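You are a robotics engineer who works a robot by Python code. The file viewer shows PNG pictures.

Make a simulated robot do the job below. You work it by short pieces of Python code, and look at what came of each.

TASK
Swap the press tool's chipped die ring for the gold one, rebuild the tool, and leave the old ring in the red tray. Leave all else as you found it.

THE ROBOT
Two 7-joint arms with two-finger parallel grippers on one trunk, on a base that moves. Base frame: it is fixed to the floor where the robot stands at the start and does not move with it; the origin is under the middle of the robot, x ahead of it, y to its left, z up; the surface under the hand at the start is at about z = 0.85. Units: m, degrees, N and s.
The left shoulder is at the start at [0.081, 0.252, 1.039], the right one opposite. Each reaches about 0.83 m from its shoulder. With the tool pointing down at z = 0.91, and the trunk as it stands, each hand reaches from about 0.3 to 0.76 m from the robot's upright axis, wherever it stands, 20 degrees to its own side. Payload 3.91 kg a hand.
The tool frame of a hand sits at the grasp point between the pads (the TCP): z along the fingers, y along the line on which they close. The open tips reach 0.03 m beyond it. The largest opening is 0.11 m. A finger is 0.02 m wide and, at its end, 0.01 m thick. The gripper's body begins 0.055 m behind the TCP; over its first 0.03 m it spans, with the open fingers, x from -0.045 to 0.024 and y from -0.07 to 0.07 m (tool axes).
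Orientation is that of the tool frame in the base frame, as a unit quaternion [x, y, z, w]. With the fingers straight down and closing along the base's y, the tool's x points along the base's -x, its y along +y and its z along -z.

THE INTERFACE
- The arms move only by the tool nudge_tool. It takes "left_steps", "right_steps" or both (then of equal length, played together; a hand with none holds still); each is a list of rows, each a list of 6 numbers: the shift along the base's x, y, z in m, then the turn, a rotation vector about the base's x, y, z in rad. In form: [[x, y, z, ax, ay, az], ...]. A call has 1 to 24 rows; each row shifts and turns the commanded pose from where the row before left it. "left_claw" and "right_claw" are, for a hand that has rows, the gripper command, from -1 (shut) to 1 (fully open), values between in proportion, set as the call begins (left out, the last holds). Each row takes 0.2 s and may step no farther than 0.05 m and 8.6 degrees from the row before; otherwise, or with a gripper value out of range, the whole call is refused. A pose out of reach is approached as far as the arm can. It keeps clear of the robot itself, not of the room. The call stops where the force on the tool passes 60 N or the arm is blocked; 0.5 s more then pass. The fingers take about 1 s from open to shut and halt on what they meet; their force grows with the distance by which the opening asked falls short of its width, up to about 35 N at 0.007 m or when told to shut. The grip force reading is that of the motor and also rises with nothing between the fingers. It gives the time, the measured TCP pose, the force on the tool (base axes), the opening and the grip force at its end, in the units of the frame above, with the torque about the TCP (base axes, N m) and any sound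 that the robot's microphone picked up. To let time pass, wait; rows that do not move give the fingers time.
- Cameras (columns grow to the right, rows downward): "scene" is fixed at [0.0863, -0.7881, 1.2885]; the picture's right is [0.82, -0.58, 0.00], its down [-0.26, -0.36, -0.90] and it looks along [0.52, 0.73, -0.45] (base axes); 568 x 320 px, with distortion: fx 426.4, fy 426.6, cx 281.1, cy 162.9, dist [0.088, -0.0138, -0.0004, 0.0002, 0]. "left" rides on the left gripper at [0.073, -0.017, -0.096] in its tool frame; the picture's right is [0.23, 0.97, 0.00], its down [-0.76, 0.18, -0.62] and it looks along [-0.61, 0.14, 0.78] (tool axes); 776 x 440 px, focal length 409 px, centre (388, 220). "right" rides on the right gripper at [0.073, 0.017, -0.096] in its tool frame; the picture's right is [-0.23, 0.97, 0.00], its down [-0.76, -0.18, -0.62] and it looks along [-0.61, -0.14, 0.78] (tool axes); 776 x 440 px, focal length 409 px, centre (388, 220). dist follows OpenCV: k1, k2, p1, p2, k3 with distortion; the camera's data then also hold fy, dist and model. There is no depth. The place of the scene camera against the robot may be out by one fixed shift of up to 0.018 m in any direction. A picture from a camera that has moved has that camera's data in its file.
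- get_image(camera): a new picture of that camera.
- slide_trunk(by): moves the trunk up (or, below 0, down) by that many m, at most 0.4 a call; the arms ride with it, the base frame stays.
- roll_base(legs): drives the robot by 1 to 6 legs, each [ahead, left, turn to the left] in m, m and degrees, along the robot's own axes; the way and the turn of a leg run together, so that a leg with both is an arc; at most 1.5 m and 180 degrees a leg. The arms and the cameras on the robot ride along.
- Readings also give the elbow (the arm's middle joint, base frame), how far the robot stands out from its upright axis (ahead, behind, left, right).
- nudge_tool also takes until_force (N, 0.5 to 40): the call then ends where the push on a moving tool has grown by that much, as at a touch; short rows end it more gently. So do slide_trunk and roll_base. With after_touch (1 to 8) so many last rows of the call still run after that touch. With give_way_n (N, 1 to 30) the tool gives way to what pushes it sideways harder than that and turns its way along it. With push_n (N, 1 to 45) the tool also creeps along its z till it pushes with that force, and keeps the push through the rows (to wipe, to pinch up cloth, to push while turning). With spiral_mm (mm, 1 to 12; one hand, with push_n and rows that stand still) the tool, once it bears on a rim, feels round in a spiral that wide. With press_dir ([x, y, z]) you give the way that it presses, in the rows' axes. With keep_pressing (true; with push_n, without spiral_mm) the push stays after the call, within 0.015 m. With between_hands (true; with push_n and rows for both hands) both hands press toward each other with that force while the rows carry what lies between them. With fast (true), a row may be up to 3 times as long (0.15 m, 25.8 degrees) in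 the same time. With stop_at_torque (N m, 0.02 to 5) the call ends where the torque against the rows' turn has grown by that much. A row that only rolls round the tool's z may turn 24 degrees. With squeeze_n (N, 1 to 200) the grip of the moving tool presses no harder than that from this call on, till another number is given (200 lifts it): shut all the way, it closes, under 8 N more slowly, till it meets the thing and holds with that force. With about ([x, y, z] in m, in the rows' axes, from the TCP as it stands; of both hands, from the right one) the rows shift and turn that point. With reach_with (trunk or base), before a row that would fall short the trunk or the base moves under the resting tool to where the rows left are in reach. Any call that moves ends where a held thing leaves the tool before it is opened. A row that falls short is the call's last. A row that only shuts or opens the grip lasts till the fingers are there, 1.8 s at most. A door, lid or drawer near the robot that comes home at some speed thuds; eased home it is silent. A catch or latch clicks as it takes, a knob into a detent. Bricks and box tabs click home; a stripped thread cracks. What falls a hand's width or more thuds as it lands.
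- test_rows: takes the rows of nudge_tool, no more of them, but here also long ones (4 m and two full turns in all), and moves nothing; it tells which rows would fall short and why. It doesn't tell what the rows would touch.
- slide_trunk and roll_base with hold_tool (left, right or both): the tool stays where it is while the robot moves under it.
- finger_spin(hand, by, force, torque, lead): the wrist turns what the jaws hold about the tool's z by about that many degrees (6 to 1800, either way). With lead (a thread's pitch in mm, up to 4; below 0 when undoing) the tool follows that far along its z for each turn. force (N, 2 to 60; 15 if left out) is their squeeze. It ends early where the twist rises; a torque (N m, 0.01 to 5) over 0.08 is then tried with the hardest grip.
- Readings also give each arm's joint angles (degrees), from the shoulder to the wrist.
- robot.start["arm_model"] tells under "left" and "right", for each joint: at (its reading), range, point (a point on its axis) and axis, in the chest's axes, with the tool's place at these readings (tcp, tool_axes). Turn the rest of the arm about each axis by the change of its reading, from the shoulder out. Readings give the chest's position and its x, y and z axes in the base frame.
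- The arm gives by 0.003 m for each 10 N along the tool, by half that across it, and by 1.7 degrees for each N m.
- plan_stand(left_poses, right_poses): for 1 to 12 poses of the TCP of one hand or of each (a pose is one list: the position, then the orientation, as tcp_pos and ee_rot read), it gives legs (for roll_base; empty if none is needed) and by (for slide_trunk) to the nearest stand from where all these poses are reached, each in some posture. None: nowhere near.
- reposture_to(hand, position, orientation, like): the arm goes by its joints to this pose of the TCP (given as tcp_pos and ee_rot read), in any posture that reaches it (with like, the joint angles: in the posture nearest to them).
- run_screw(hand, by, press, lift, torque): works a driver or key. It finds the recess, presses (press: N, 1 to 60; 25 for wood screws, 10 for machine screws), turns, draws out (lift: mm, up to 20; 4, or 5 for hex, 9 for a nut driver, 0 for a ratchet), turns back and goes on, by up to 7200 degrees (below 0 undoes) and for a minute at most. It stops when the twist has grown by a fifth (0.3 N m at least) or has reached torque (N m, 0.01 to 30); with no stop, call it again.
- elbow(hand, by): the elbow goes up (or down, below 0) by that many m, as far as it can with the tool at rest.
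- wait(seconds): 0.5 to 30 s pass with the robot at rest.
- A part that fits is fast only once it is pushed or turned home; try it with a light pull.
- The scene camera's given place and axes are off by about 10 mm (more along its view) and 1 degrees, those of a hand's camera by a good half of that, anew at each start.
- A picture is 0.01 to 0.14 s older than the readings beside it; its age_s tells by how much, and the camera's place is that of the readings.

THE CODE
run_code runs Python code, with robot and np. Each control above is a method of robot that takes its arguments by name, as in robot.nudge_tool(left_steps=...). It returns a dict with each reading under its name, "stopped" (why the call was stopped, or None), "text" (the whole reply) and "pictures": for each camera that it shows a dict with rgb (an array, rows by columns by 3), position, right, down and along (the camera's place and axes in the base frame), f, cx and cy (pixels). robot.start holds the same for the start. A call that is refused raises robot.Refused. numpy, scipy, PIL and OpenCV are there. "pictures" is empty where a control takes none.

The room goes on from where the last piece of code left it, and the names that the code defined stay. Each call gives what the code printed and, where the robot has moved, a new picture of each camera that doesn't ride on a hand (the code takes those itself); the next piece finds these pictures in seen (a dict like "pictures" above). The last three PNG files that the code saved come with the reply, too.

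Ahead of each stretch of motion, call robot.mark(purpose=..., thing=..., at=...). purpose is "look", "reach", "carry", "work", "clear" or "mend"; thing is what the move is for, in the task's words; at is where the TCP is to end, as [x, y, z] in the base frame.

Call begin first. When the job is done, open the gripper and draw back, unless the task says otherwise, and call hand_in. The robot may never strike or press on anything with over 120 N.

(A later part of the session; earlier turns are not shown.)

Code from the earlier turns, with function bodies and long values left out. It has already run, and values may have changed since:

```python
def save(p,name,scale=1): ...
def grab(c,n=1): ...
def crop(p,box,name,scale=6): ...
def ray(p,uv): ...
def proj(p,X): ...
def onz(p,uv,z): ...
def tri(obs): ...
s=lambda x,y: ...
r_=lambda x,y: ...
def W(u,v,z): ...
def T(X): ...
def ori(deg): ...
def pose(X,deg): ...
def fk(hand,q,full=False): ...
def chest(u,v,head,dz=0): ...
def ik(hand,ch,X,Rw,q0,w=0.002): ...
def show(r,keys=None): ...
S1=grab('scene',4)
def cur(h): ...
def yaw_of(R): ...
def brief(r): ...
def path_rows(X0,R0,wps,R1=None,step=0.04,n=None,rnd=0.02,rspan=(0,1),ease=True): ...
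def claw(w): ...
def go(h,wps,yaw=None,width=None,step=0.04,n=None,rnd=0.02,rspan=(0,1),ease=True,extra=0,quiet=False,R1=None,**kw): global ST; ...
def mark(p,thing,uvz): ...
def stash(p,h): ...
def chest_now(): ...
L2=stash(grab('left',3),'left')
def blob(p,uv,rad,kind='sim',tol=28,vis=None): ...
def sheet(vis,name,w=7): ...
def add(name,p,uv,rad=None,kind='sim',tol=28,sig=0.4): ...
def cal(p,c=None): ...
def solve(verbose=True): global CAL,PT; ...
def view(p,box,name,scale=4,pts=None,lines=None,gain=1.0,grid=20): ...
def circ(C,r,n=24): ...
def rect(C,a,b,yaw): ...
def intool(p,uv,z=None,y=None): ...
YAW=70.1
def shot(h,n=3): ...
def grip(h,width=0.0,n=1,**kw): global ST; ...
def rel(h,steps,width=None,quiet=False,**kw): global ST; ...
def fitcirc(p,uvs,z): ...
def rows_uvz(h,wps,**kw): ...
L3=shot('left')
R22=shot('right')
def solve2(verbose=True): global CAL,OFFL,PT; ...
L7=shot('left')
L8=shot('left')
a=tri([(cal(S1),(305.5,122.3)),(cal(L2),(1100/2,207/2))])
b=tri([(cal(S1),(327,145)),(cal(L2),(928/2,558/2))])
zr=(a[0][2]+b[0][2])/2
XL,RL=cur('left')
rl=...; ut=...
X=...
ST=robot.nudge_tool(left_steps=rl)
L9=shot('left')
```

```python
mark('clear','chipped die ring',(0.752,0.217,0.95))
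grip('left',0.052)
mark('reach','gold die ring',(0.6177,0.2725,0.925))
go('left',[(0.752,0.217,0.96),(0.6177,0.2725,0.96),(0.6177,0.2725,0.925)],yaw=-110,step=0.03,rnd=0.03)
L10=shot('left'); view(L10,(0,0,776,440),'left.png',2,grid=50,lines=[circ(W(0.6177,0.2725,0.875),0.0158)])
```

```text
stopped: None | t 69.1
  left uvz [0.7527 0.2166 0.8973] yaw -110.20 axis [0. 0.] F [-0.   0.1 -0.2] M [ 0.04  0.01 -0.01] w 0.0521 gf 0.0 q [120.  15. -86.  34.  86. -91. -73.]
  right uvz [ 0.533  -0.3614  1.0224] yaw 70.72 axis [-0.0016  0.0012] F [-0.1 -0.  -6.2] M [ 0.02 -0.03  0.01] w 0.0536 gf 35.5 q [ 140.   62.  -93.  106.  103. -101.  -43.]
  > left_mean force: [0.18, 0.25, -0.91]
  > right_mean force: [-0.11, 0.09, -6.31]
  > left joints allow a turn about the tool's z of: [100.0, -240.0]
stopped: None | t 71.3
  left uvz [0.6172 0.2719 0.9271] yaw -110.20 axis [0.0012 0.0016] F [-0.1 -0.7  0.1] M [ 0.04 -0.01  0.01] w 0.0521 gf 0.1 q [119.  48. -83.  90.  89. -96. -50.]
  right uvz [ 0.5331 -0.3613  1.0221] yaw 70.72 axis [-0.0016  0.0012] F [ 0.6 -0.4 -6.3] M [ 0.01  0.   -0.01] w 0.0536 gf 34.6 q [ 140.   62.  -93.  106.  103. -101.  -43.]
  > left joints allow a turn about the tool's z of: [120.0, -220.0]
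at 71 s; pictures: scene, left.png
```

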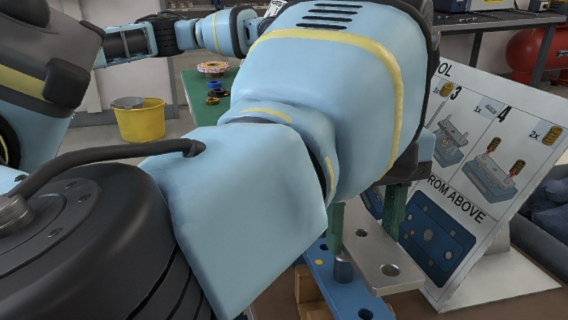

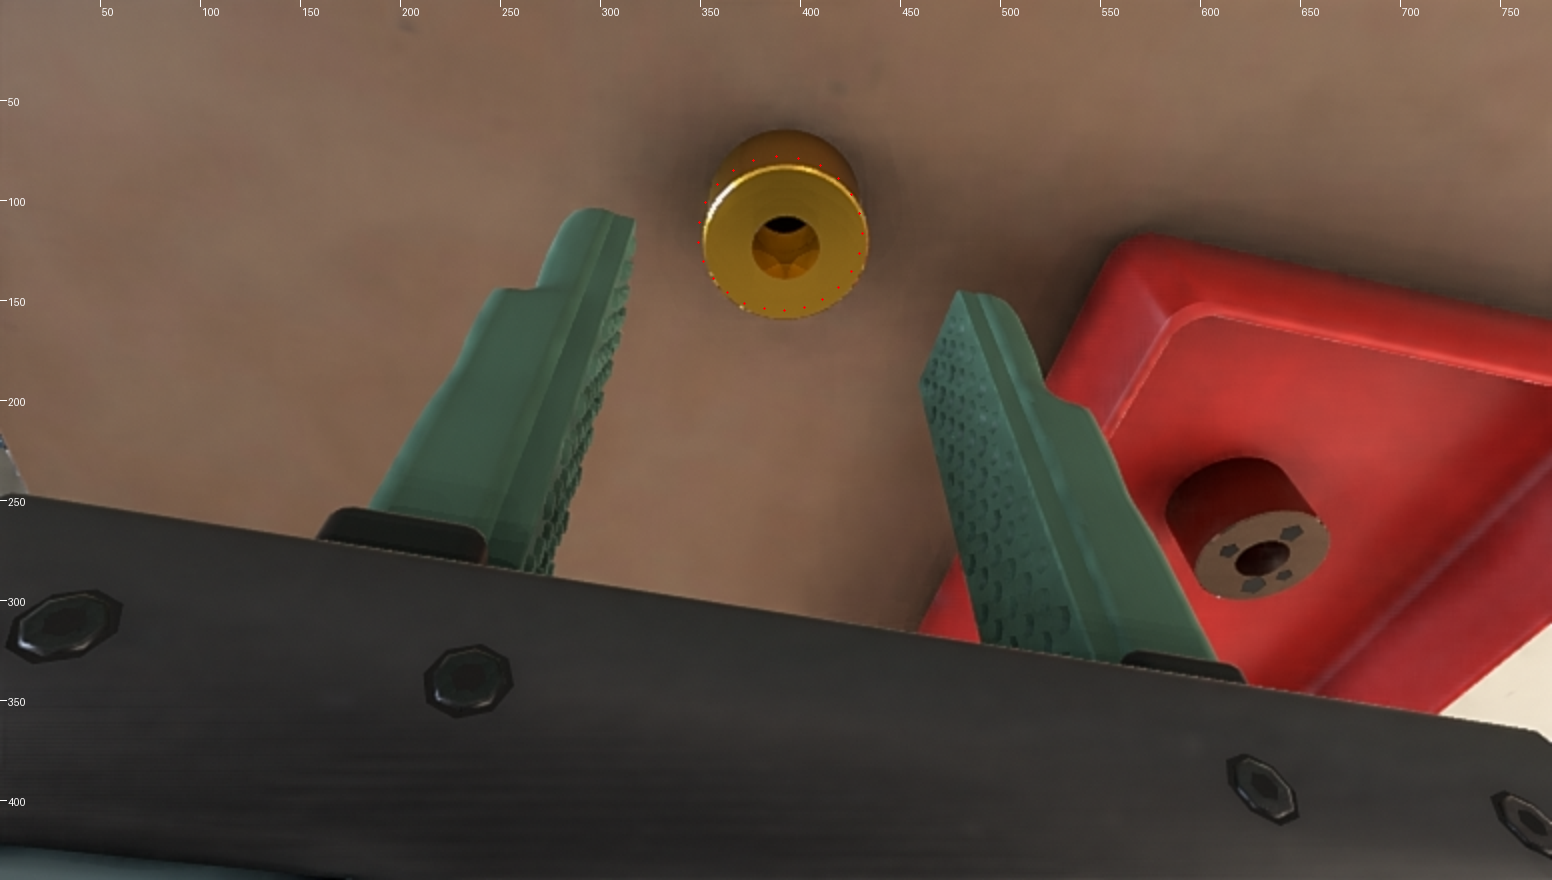

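```python
g=T(onz(cal(L10),(392.8,123.2),0.875)); print(g,'old in hand',intool(L7,(393.2,165.7),z=0.0195))
mark('reach','gold die ring',(g[0],g[1],0.895))
go('left',[(g[0],g[1],0.912),(g[0],g[1],0.895)],step=0.012,rnd=0.005)
L11=shot('left')
grip('left',0.0,squeeze_n=200)
G_G=cur('left')
L12=shot('left'); view(L12,(200,40,600,340),'left.png',3,grid=50,gain=1.2)
```

```text
[0.619 0.271 0.875] old in hand [0.0003 0.0003 0.0195]
stopped: None | t 72.4
  left uvz [0.6204 0.2717 0.8933] yaw -110.20 axis [0.0012 0.0016] F [-0.2 -0.1 -0.1] M [ 0.03 -0.01 -0.04] w 0.0521 gf 0.1 q [116.  47. -84.  89.  87. -93. -50.]
  right uvz [ 0.533  -0.3614  1.0225] yaw 70.72 axis [-0.0016  0.0012] F [-0.3 -0.1 -7.1] M [-0.02  0.02 -0.05] w 0.0536 gf 34.8 q [ 140.   62.  -93.  106.  103. -101.  -43.]
  > left joints allow a turn about the tool's z of: [120.0, -220.0]
stopped: None | t 73.2
  left uvz [0.62   0.2715 0.8932] yaw -109.70 axis [0.0012 0.0016] F [0.5 0.4 1.1] M [-0.02 -0.03  0.02] w 0.0306 gf 34.7 q [116.  47. -84.  89.  87. -93. -50.]
  right uvz [ 0.533  -0.3614  1.0224] yaw 70.72 axis [-0.0016  0.0012] F [-0.5  0.7 -7. ] M [-0.02  0.03 -0.02] w 0.0536 gf 35.1 q [ 140.   62.  -93.  106.  103. -101.  -43.]
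  > left_mean force: [-0.02, 0.25, 0.65]
  > right_mean force: [0.17, -0.08, -6.87]
  > left joints allow a turn about the tool's z of: [120.0, -220.0]
at 73 s; pictures: scene, left.png
```

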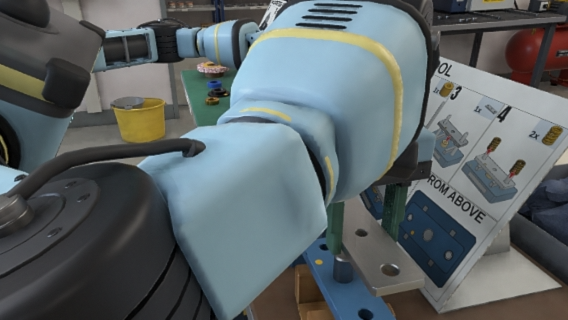

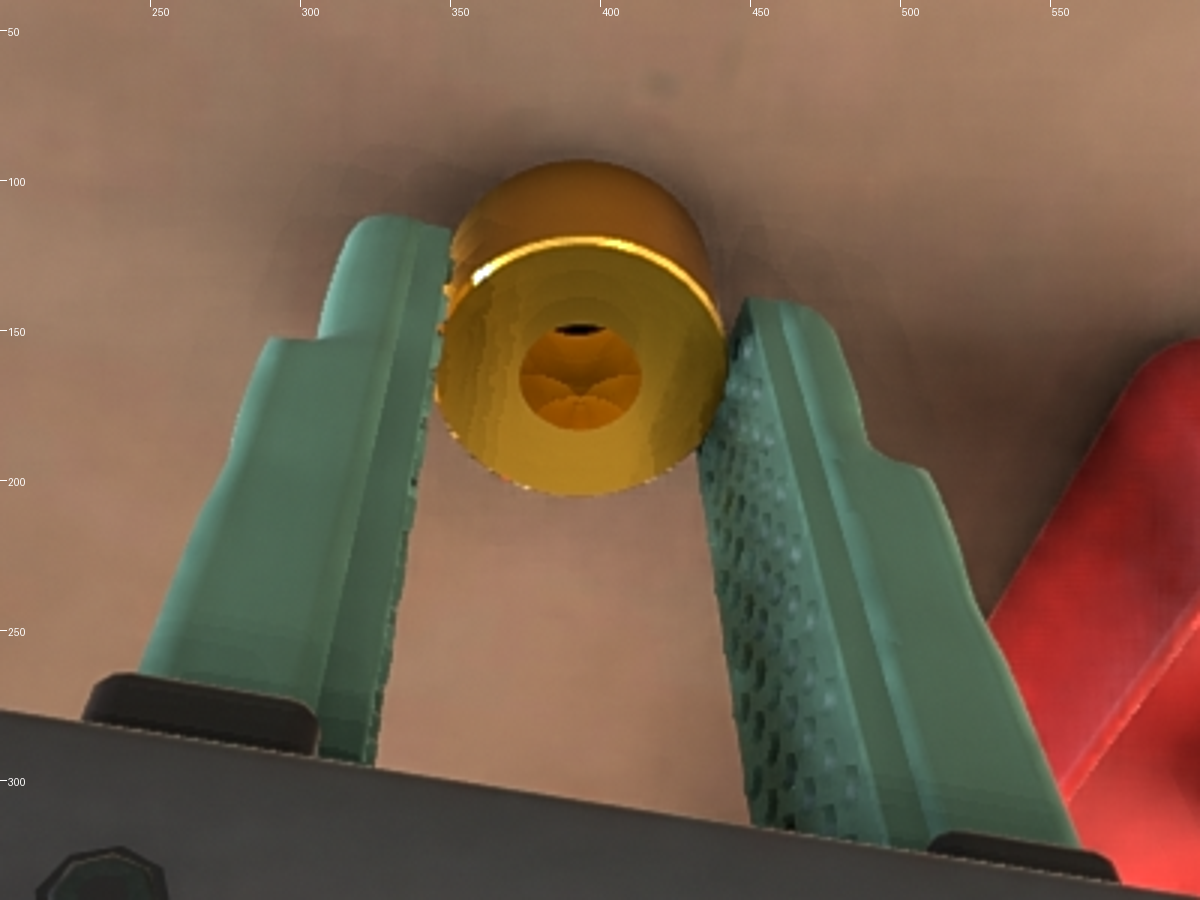

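```python
mark('carry','gold die ring',(0.5512,-0.126,0.9115))
go('left',[(0.618,0.26,0.96),(0.551,-0.02,1.04),(0.5512,-0.126,1.04),(0.5512,-0.126,0.932)],yaw=-110.2,step=0.038,rnd=[0.04,0.05,0.025])
L13=shot('left'); view(L13,(200,40,600,340),'left.png',3,grid=50,gain=1.2)
view(L13,(330,50,460,220),'l13.png',7,gain=1.6,grid=10); view(L8,(330,50,460,220),'l8.png',7,gain=1.6,grid=10)
```

```text
stopped: None | t 76.9
  left uvz [ 0.5502 -0.126   0.9336] yaw -110.04 axis [-0.0024 -0.0032] F [-1.  -0.1 -0.8] M [-0.01 -0.    0.  ] w 0.0306 gf 35.0 q [126.  -5. -90.  72.  95. -91. -14.]
  right uvz [ 0.5333 -0.3606  1.0223] yaw 70.72 axis [-0.0016  0.0012] F [-0.7  0.1 -6.7] M [-0.03  0.01  0.  ] w 0.0536 gf 34.5 q [ 141.   62.  -94.  106.  104. -101.  -43.]
  > left joints allow a turn about the tool's z of: [150.0, -190.0]
at 77 s; pictures: scene, left.png, l13.png, l8.png
```

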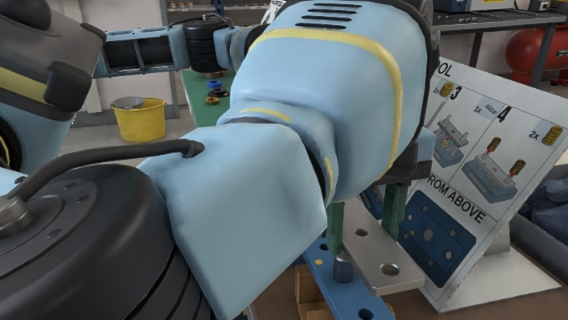

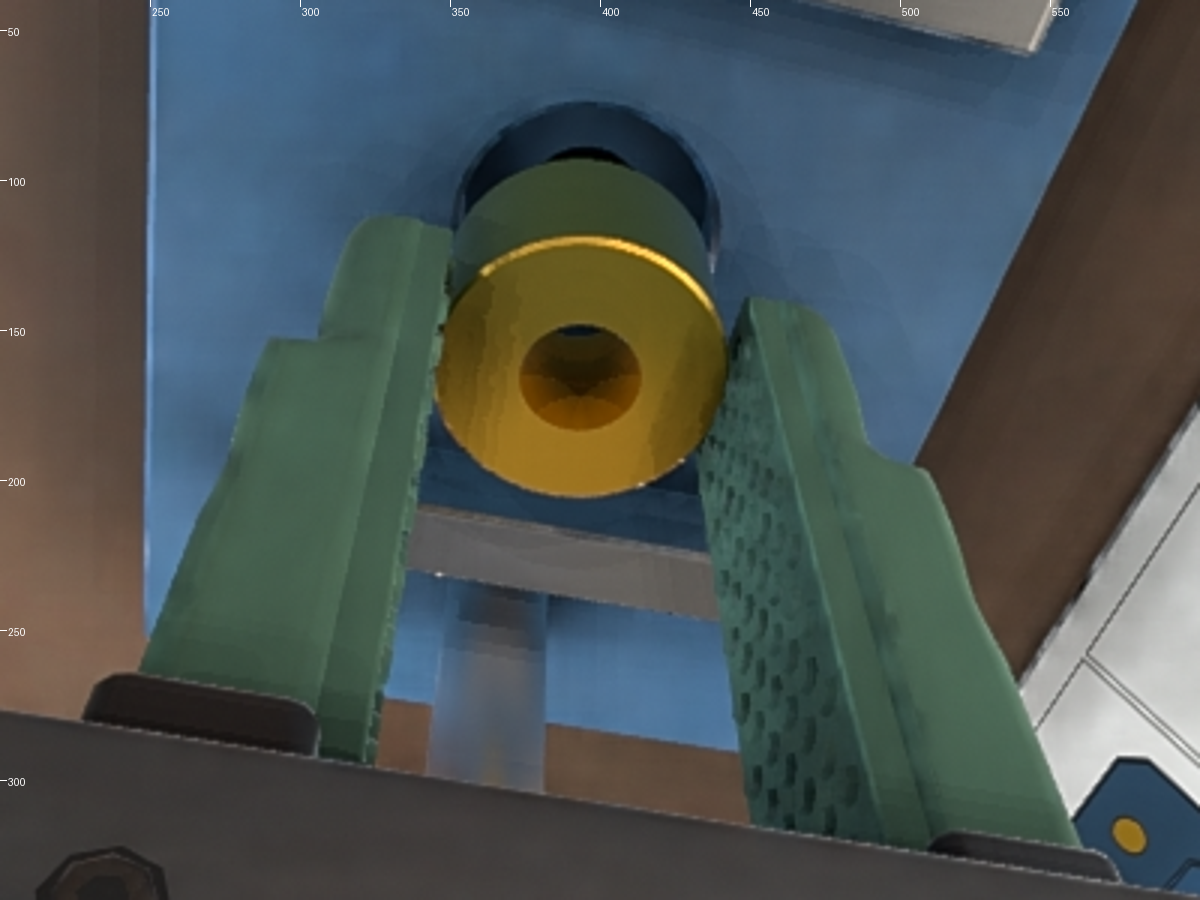

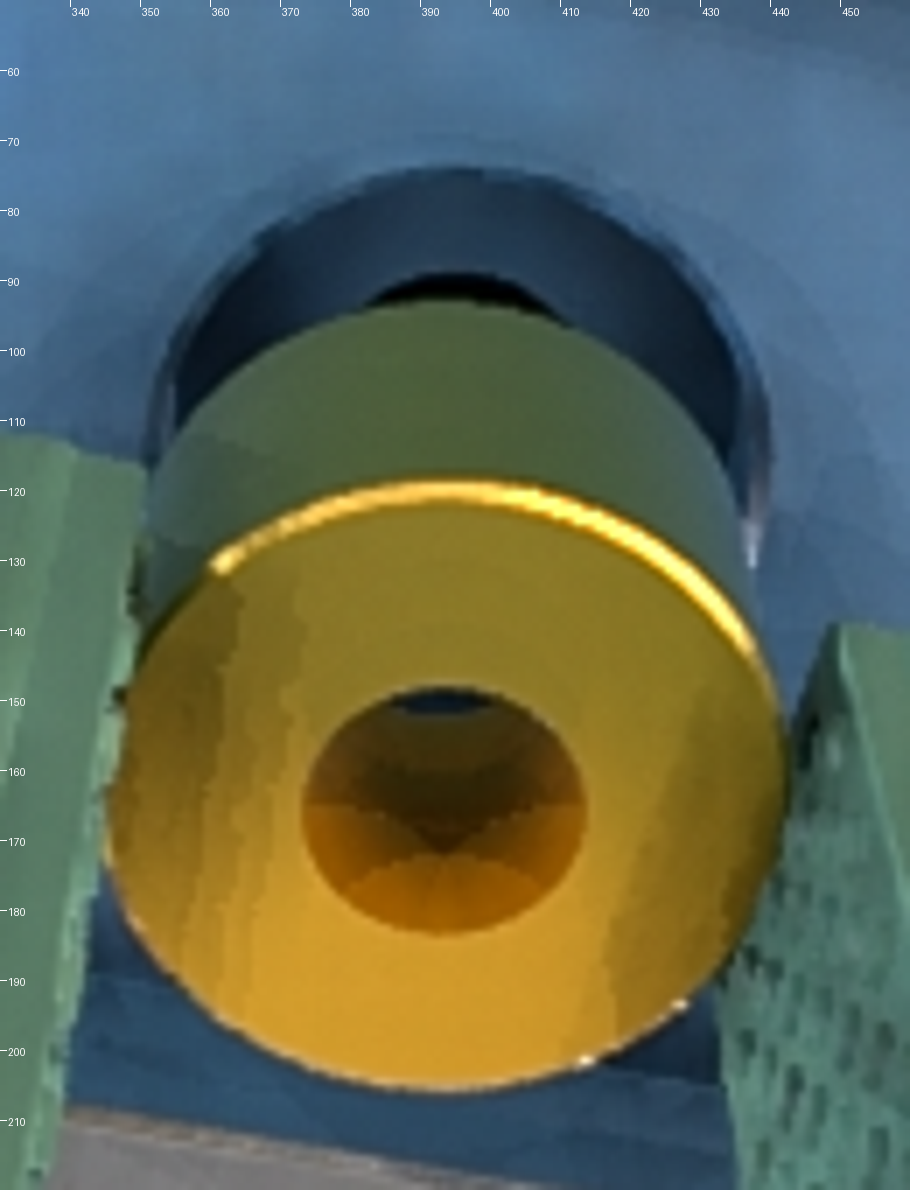

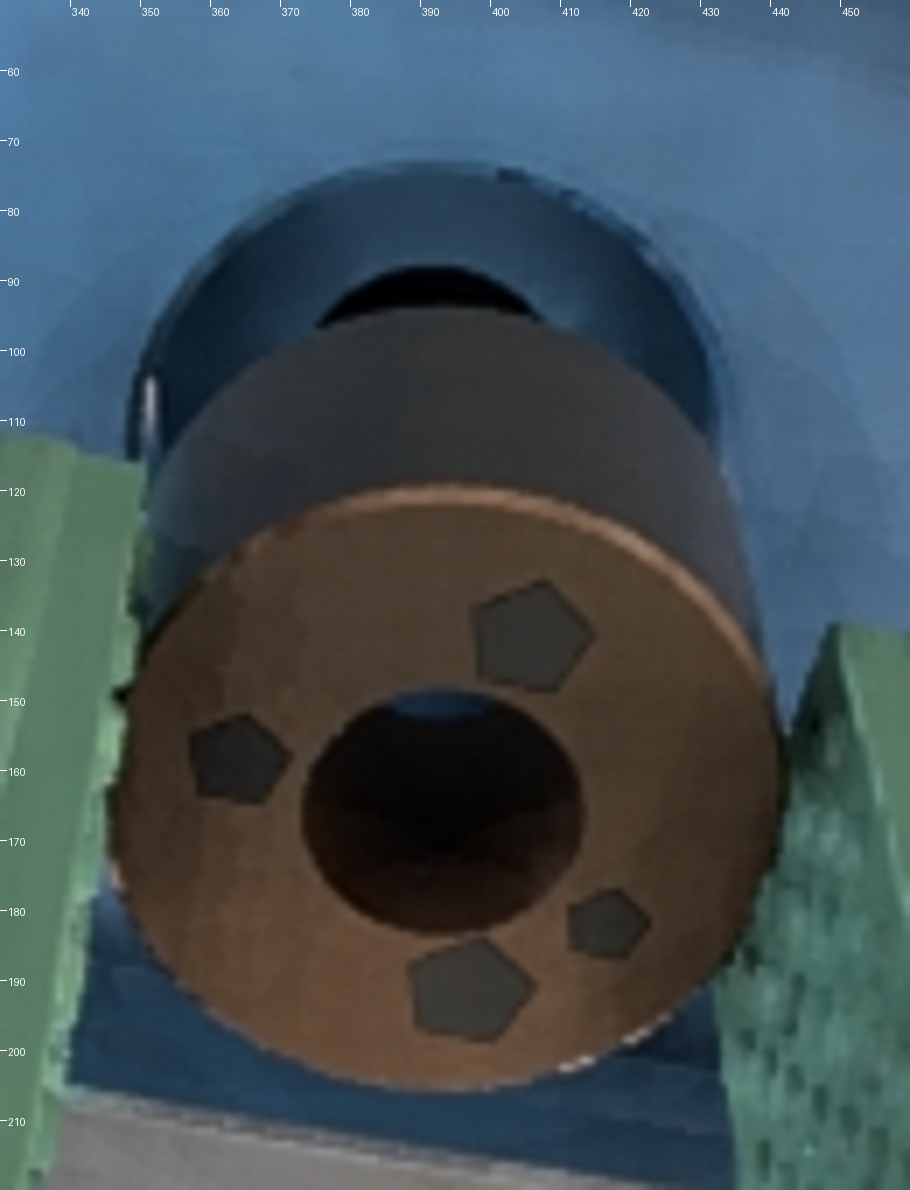

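```python
print(fitcirc(L13,[(395.5,73.7),(350.5,113),(440.3,113),(358.5,91.5),(431.5,90)],0.881),fitcirc(L8,[(391,72.6),(347.8,110),(434.5,110),(355,90),(427.5,90)],0.881))
X,R=cur('left'); print('ring bottom',T(X+R.apply(intool(L13,(393.4,165.7),z=0.0185)+[0,0,0.021])))
mark('work','gold die ring',(0.5514,-0.126,0.9115))
rel('left',[(0.0012,0,-0.005),(0,0,-0.004),(0,0,-0.003)]+[(0,0,-0.002)]*8,until_force=7)
L14=shot('left'); view(L14,(200,40,600,340),'left.png',3,grid=50,gain=1.2)
```

```text
(array([ 0.5518, -0.1261]), np.float64(0.017391650026834047)) (array([ 0.5511, -0.1248]), np.float64(0.017161777965879674))
ring bottom [ 0.5509 -0.1268  0.8941]
stopped: stopped in row 11 (left hand): the force on the tool changed by as much as was asked; the commanded pose now lies on the row's line, as far along as the tool got | t 79.5
  left uvz [ 0.5522 -0.1265  0.9121] yaw -110.20 axis [-0.004  -0.0021] F [-0.6  1.4  0.5] M [ 0.06  0.03 -0.01] w 0.0306 gf 34.7 q [124.  -5. -91.  72.  94. -90. -14.]
  right uvz [ 0.5331 -0.3606  1.022 ] yaw 70.72 axis [-0.0016  0.0012] F [-0.  -0.2 -6.1] M [-0.02  0.    0.01] w 0.0536 gf 34.8 q [ 141.   62.  -94.  106.  104. -101.  -43.]
  > left joints allow a turn about the tool's z of: [150.0, -190.0]
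  > stopped in row 11 (left hand): the force on the tool changed by as much as was asked; the commanded pose now lies on the row's line, as far along as the tool got
at 79 s; pictures: scene, left.png
```

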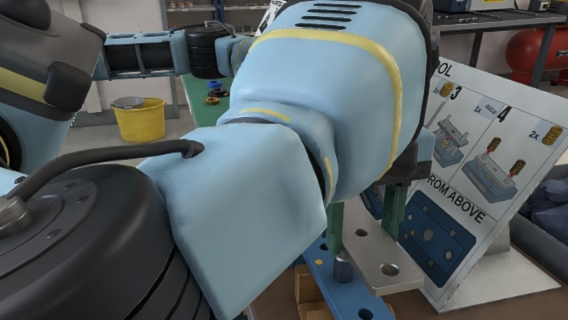

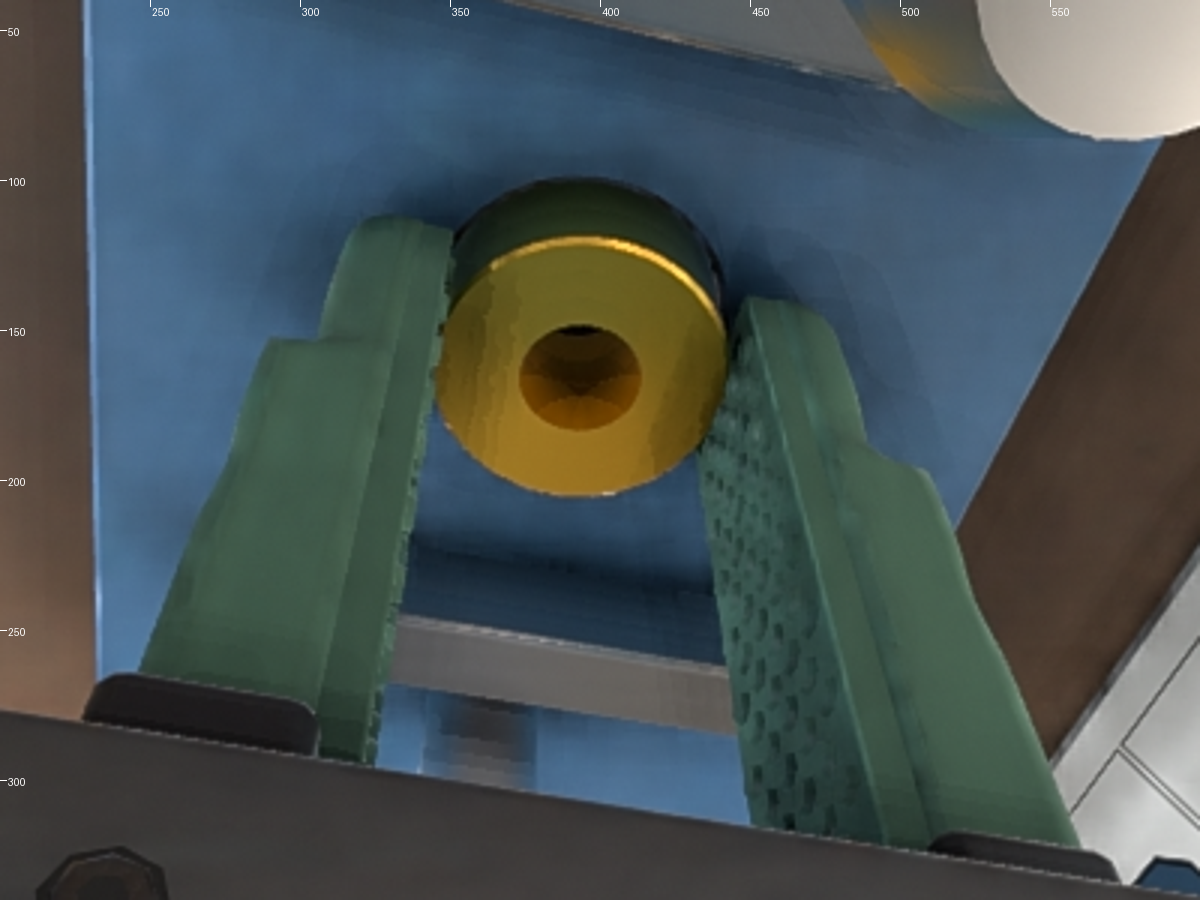

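```python
mark('clear','gold die ring',(0.5522,-0.1265,1.02))
grip('left',0.055)
L15=shot('left')
XL,RL=cur('left'); XR,RR=cur('right')
rl=path_rows(XL,RL,[W(0.552,-0.1265,1.035),W(0.56,0.28,1.04)],step=0.04,rnd=0.025)
rr=path_rows(XR,RR,[W(0.5515,-0.16,1.022),W(0.5515,-0.1277,1.018),W(0.5515,-0.1277,1.006)],n=9,rnd=[0.02,0.01])
k=7; n=max(len(rl),k+len(rr))
rr=[[0.]*6]*k+rr; rr+= [[0.]*6]*(n-len(rr)); rl+=[[0.]*6]*(n-len(rl))
a,b=XL.copy(),XR.copy()
for p_,q_ in zip(rl,rr): a=a+p_[:3]; b=b+q_[:3]; print(T(a),T(b))
print(robot.test_rows(left_steps=rl,right_steps=rr)['text'])
view(L15,(200,40,600,340),'left.png',3,grid=50,gain=1.2)
```

```text
stopped: None | t 80.4
  left uvz [ 0.551  -0.1262  0.9116] yaw -110.20 axis [-0.004  -0.0021] F [-0.1  0.3  0.3] M [-0.    0.01 -0.01] w 0.055 gf 0.0 q [124.  -5. -91.  72.  94. -90. -14.]
  right uvz [ 0.5334 -0.3607  1.022 ] yaw 70.72 axis [-0.0016  0.0012] F [-0.5 -0.2 -6.2] M [-0.02  0.03  0.  ] w 0.0536 gf 34.9 q [ 141.   62.  -94.  106.  104. -101.  -43.]
  > left_mean force: [-0.27, 0.33, 0.57]
  > right_mean force: [0.05, 0.05, -6.88]
  > left joints allow a turn about the tool's z of: [150.0, -190.0]
[ 0.5512 -0.1262  0.9338] [ 0.5334 -0.3607  1.022 ]
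[ 0.5515 -0.1263  0.9709] [ 0.5334 -0.3607  1.022 ]
[ 0.5518 -0.1264  1.0079] [ 0.5334 -0.3607  1.022 ]
[ 0.5524 -0.1071  1.0349] [ 0.5334 -0.3607  1.022 ]
[ 0.5531 -0.0701  1.0357] [ 0.5334 -0.3607  1.022 ]
[ 0.5538 -0.033   1.0361] [ 0.5334 -0.3607  1.022 ]
[0.5546 0.004  1.0366] [ 0.5334 -0.3607  1.022 ]
[0.5553 0.0411 1.0371] [ 0.535  -0.3426  1.022 ]
[0.556  0.0781 1.0375] [ 0.5377 -0.3125  1.022 ]
[0.5568 0.1151 1.038 ] [ 0.5405 -0.2824  1.022 ]
[0.5575 0.1522 1.0384] [ 0.5432 -0.2522  1.022 ]
[0.5582 0.1892 1.0389] [ 0.5459 -0.2221  1.022 ]
[0.5589 0.2263 1.0393] [ 0.5486 -0.192   1.022 ]
[0.5597 0.2633 1.0398] [ 0.551  -0.1618  1.0215]
[0.56 0.28 1.04] [ 0.5515 -0.1319  1.0178]
[0.56 0.28 1.04] [ 0.5515 -0.1277  1.006 ]
every row is in reach
at 80 s; pictures: scene, left.png
```

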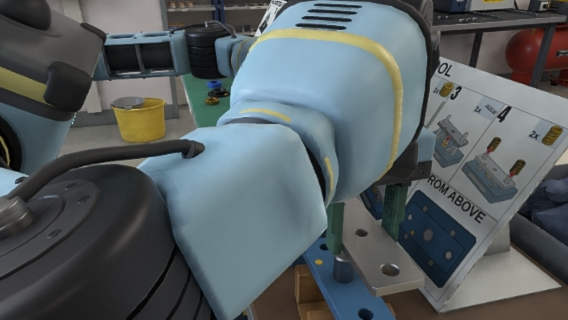

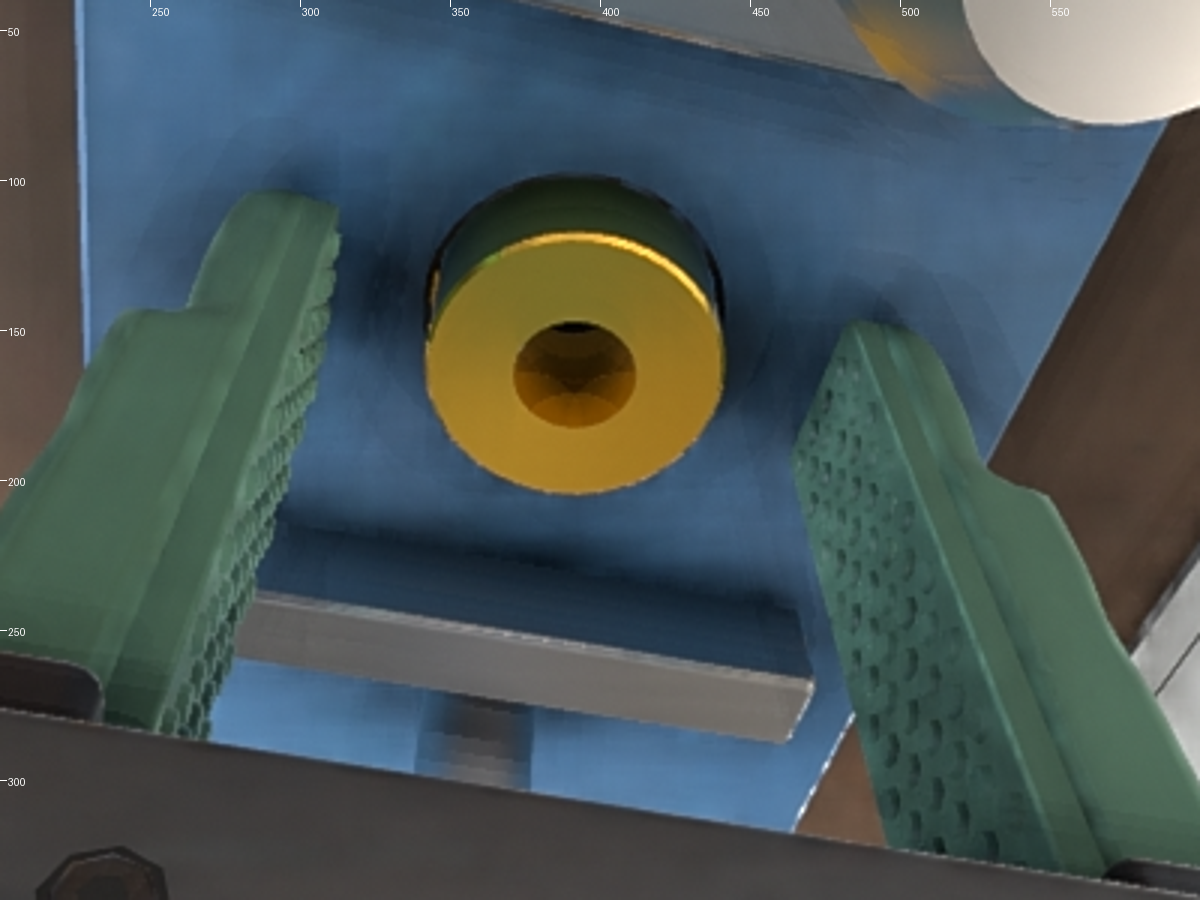

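```python
mark('carry','stripper plate',(0.5515,-0.1277,0.919))
ST=robot.nudge_tool(left_steps=rl,right_steps=rr); brief(ST)
R24=shot('right'); view(R24,(0,0,776,440),'right.png',2,grid=50)
S8=shot('scene'); view(S8,(220,120,420,320),'scene.png',4)
vis=[]
print('dot in hand',blob(R24,(453,251),18,'yellow')[0],blob(R22,(453,251),18,'yellow')[0])
```

```text
stopped: None | t 84.2
  left uvz [0.5623 0.2801 1.0377] yaw -110.11 axis [-0.0012 -0.0016] F [-0.3  0.1 -1.1] M [-0.03  0.01  0.03] w 0.055 gf 0.1 q [ 135.   53.  -84.   98.  101. -106.  -45.]
  right uvz [ 0.5512 -0.1268  1.0052] yaw 70.72 axis [-0.0016  0.0012] F [ 0.   0.5 -6.5] M [-0.03 -0.02  0.  ] w 0.0536 gf 35.3 q [138.  28. -93.  99. 106. -92. -19.]
  > left joints allow a turn about the tool's z of: [120.0, -220.0]
  > right joints allow a turn about the tool's z of: [210.0, -150.0]
dot in hand [453.281  251.5965] [453.3042 251.5472]
at 84 s; pictures: scene, right.png, scene.png
```

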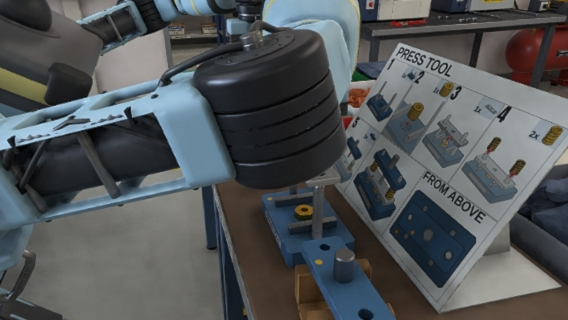

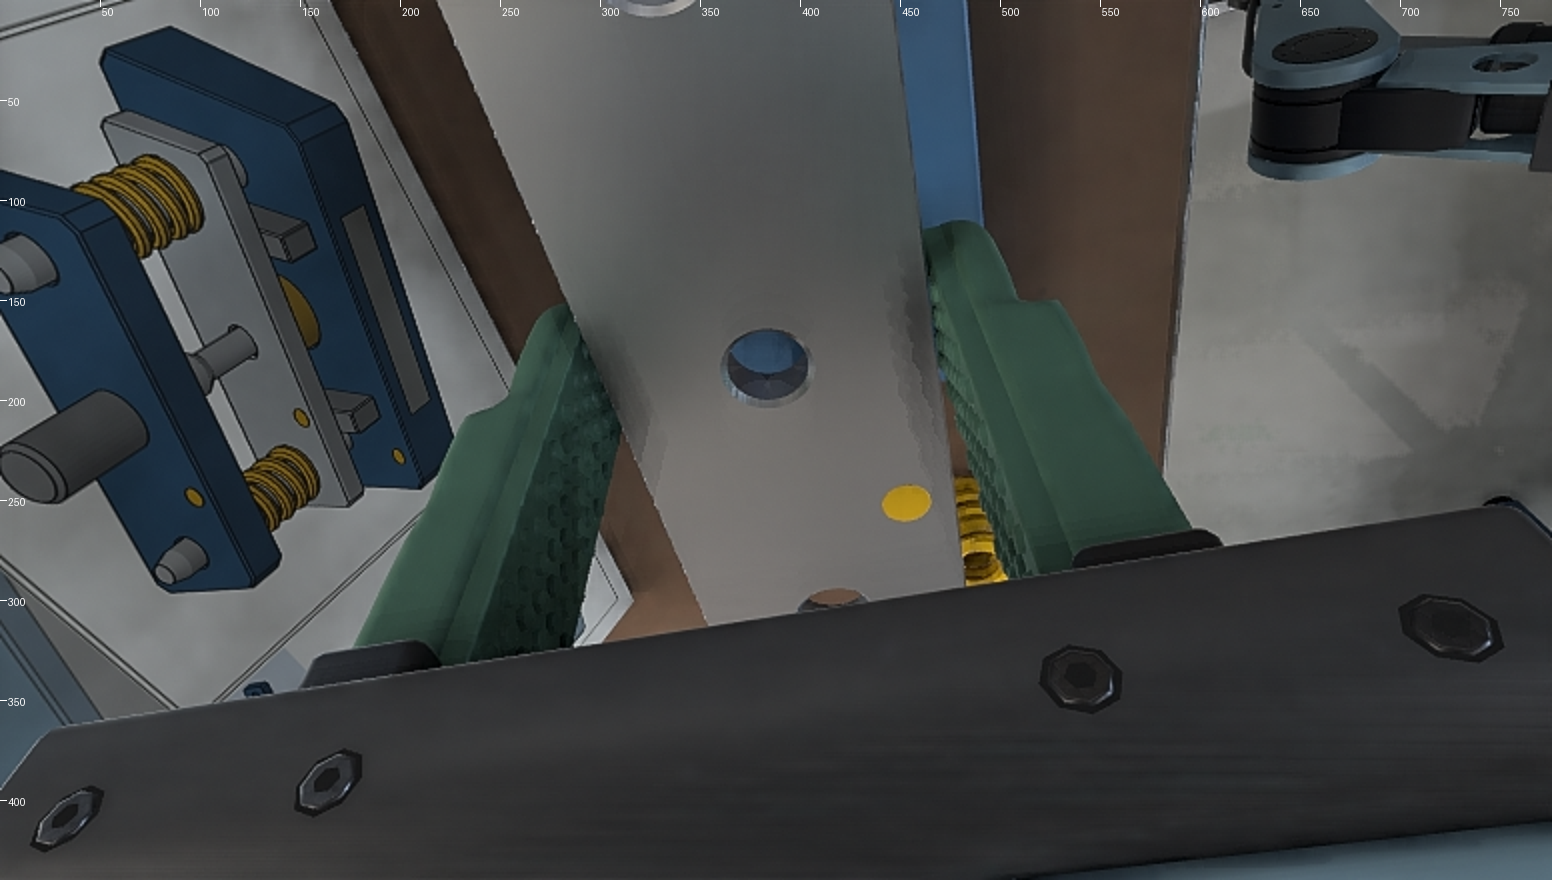

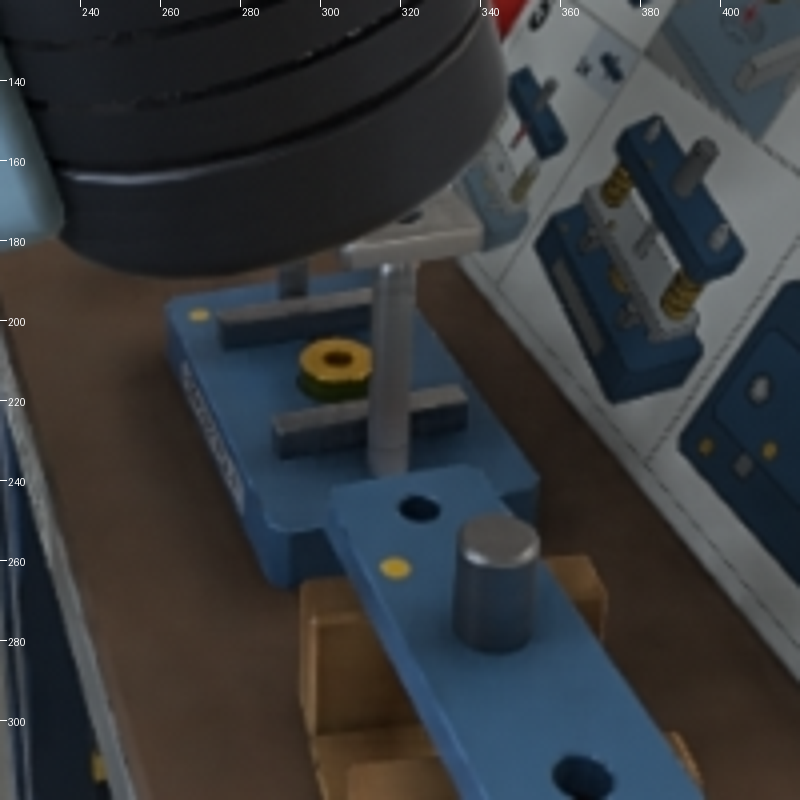

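```python
mark('carry','stripper plate',(0.5519,-0.1278,0.919))
rel('right',[(0.0007,-0.001,-0.004)]+[(0,0,-0.004)]*5+[(0,0,-0.008)]*7+[(0,0,-0.003)]*4,until_force=9)
R25=shot('right'); view(R25,(0,0,776,440),'right.png',2,grid=50)
```

```text
stopped: stopped in row 17 (right hand): the force on the tool changed by as much as was asked; the commanded pose now lies on the row's line, as far along as the tool got | t 89.2
  left uvz [0.5619 0.2804 1.0397] yaw -110.11 axis [-0.0012 -0.0016] F [-0.2 -0.1 -0.9] M [0.02 0.01 0.02] w 0.055 gf 0.1 q [ 135.   53.  -84.   98.  101. -106.  -45.]
  right uvz [ 0.5518 -0.1267  0.918 ] yaw 70.62 axis [-0.0016  0.0012] F [-2.4  3.3 -4.7] M [-0.02  0.03 -0.01] w 0.0536 gf 35.0 q [130.  29. -98. 102.  98. -85. -17.]
  > right joints allow a turn about the tool's z of: [190.0, -150.0]
  > stopped in row 17 (right hand): the force on the tool changed by as much as was asked; the commanded pose now lies on the row's line, as far along as the tool got
at 89 s; pictures: scene, right.png
```

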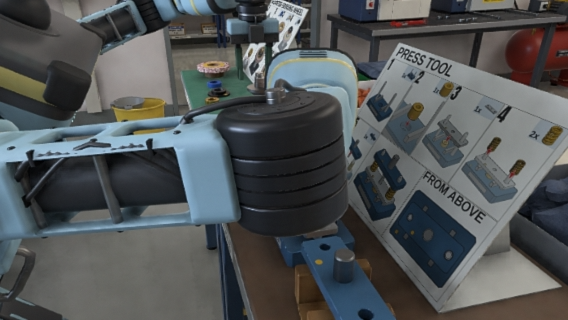

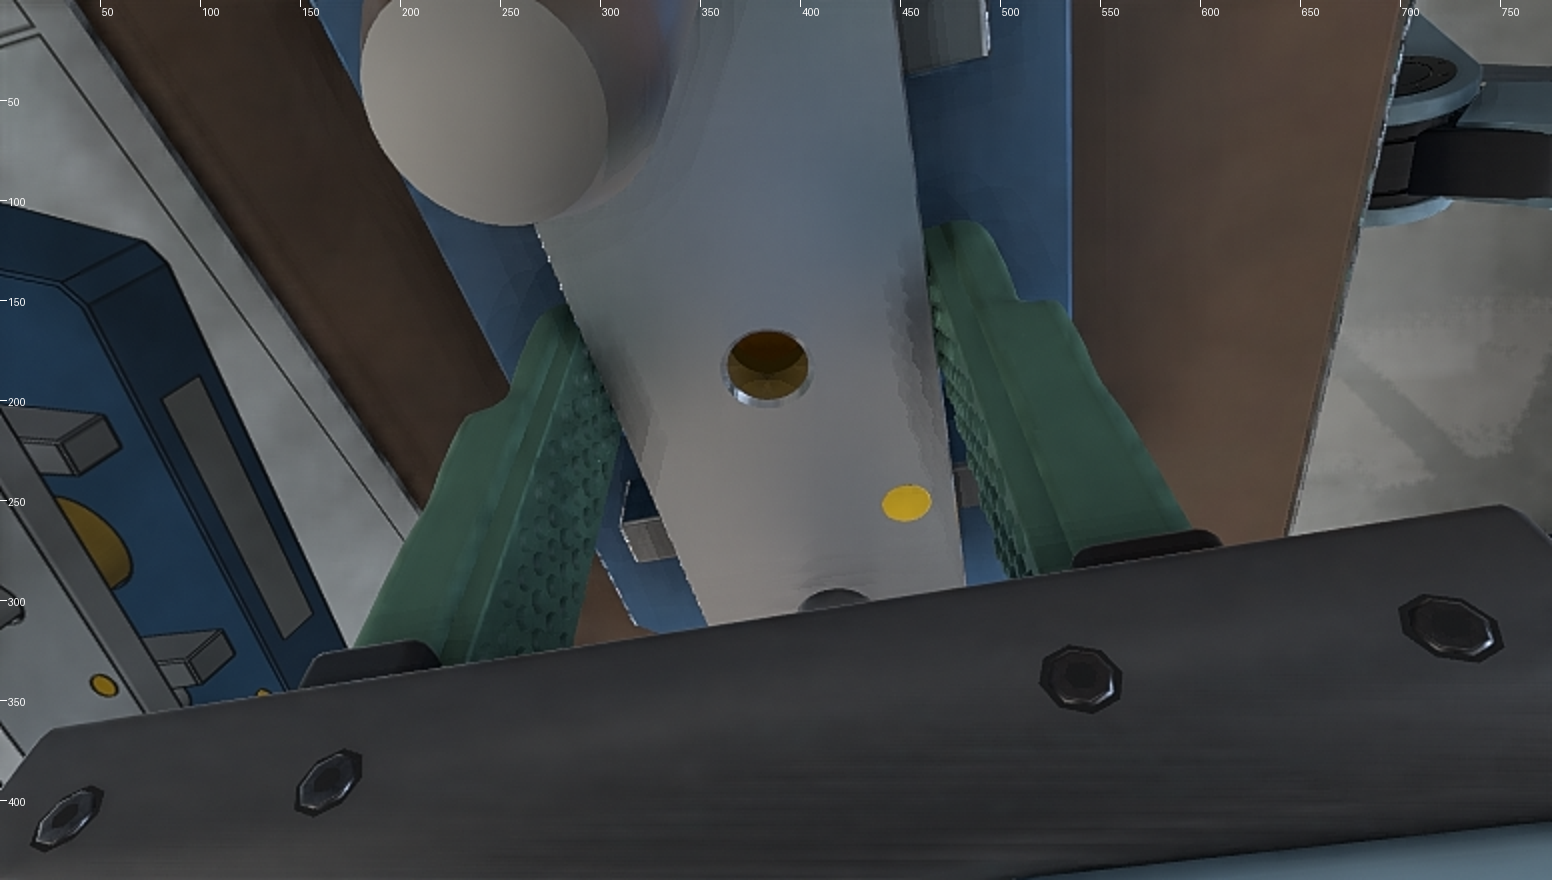

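```python
mark('clear','stripper plate',(0.5518,-0.1267,1.01))
grip('right',0.072)
R26=shot('right')
mark('reach','spring',(0.5102,0.042,0.8935))
go('right',[(0.5518,-0.1267,1.025),(0.5102,0.042,1.02),(0.5102,0.042,0.935)],yaw=YAW,step=0.038,rnd=[0.025,0.045])
R27=shot('right'); view(R27,(200,0,600,300),'right.png',3,grid=50,lines=[circ(W(0.5102,0.042,0.894),0.014)])
```

```text
stopped: None | t 90.6
  left uvz [0.562  0.28   1.0396] yaw -110.11 axis [-0.0012 -0.0016] F [-0.5 -0.1 -0.7] M [ 0.03  0.02 -0.02] w 0.055 gf 0.0 q [ 135.   53.  -84.   98.  101. -105.  -45.]
  right uvz [ 0.5521 -0.1267  0.9184] yaw 70.62 axis [0.0023 0.0032] F [ 0.3 -0.3  0.1] M [-0.02  0.02  0.  ] w 0.0717 gf 0.1 q [130.  29. -98. 102.  98. -85. -17.]
  > left_mean force: [-0.01, -0.19, -0.03]
  > right_mean force: [-0.22, 0.46, -2.44]
  > right joints allow a turn about the tool's z of: [190.0, -150.0]
stopped: None | t 93.2
  left uvz [0.5614 0.2796 1.0392] yaw -110.11 axis [-0.0028 -0.0004] F [ 0.7  1.2 -0.8] M [-0.01 -0.03  0.05] w 0.055 gf 0.1 q [ 135.   53.  -84.   98.  101. -105.  -45.]
  right uvz [0.5124 0.0385 0.9341] yaw 70.21 axis [-0.004  -0.0021] F [ 0.1 -0.3  0.3] M [-0.    0.01 -0.02] w 0.0717 gf 0.0 q [133.   3. -97.  88. 102. -84.  -4.]
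  > right joints allow a turn about the tool's z of: [190.0, -160.0]
at 93 s; pictures: scene, right.png
```

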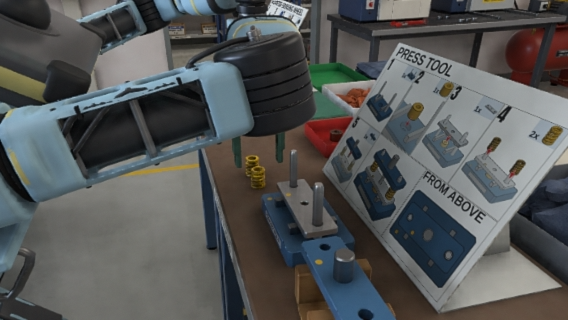

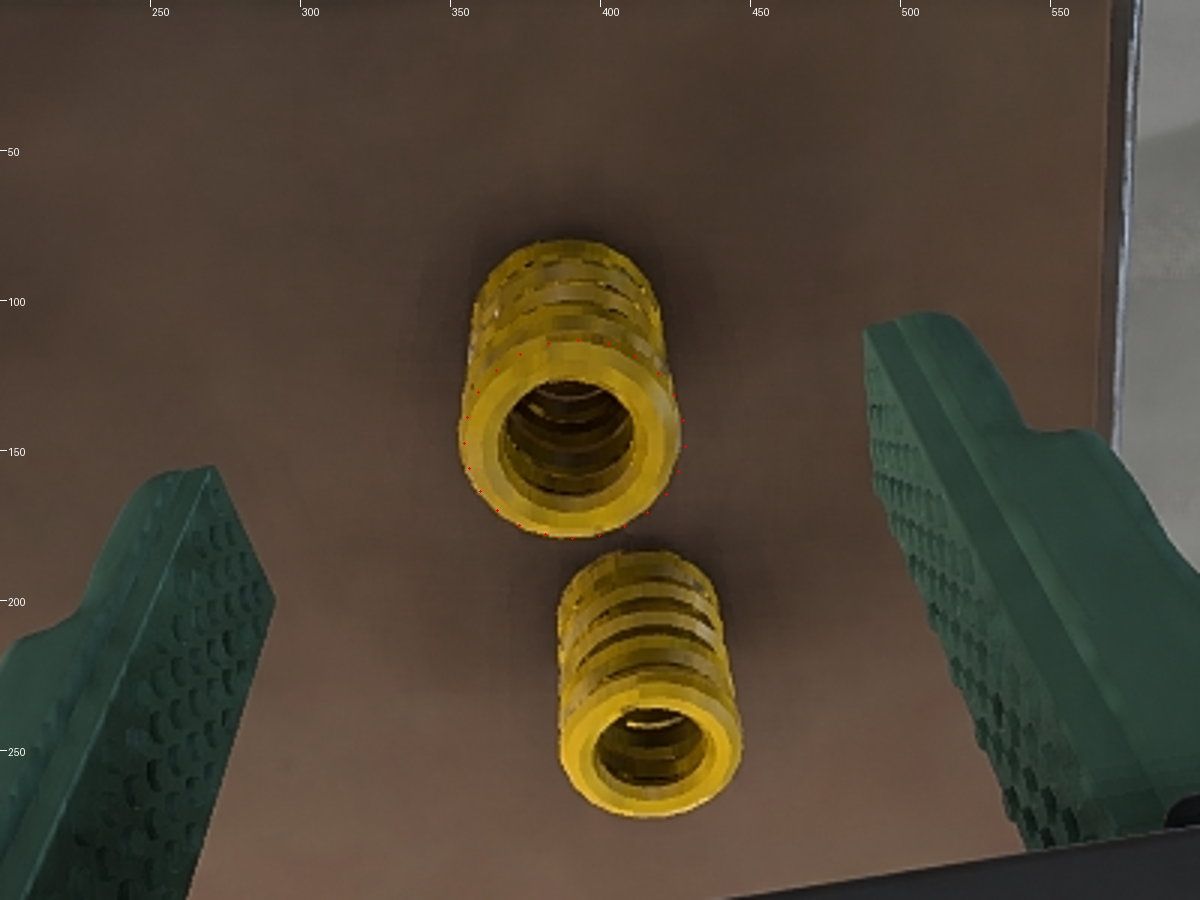

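```python
print(T(onz(cal(R27),(389.7,147),0.894)),T(onz(cal(R27),(416.7,250),0.894)))
go('right',[(0.5107,0.042,0.918),(0.5107,0.042,0.8935)],width=0.05,step=0.018,rnd=0.005)
grip('right',0.0,squeeze_n=15)
R28=shot('right'); view(R28,(200,40,600,340),'right.png',3,grid=50)
```

```text
[0.5108 0.0413 0.894 ] [0.5111 0.0958 0.894 ]
stopped: None | t 94.4
  left uvz [0.5614 0.2796 1.0394] yaw -110.20 axis [-0.0012 -0.0016] F [ 0.  -0.3 -0.2] M [0.01 0.01 0.01] w 0.055 gf 0.1 q [ 135.   53.  -84.   98.  101. -105.  -45.]
  right uvz [0.5103 0.0416 0.8945] yaw 70.21 axis [-0.0035 -0.0049] F [-0.2 -0.1  0.4] M [-0.02  0.    0.  ] w 0.0497 gf 0.0 q [ 129.    2. -100.   88.   99.  -81.   -3.]
  > right joints allow a turn about the tool's z of: [180.0, -170.0]
stopped: None | t 95.9
  left uvz [0.5614 0.2796 1.0393] yaw -110.11 axis [-0.0012 -0.0016] F [-0.3 -0.3 -0.9] M [ 0.    0.   -0.02] w 0.055 gf 0.0 q [ 135.   53.  -84.   98.  101. -105.  -45.]
  right uvz [0.5102 0.0415 0.8944] yaw 70.21 axis [-0.0035 -0.0049] F [-0.2  0.   0.7] M [-0.01 -0.01 -0.01] w 0.0275 gf 14.1 q [ 129.    2. -100.   88.   99.  -81.   -3.]
  > left_mean force: [-0.16, -0.09, 0.0]
  > right_mean force: [-0.11, -0.01, 0.19]
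  > right joints allow a turn about the tool's z of: [180.0, -170.0]
at 96 s; pictures: scene, right.png
```

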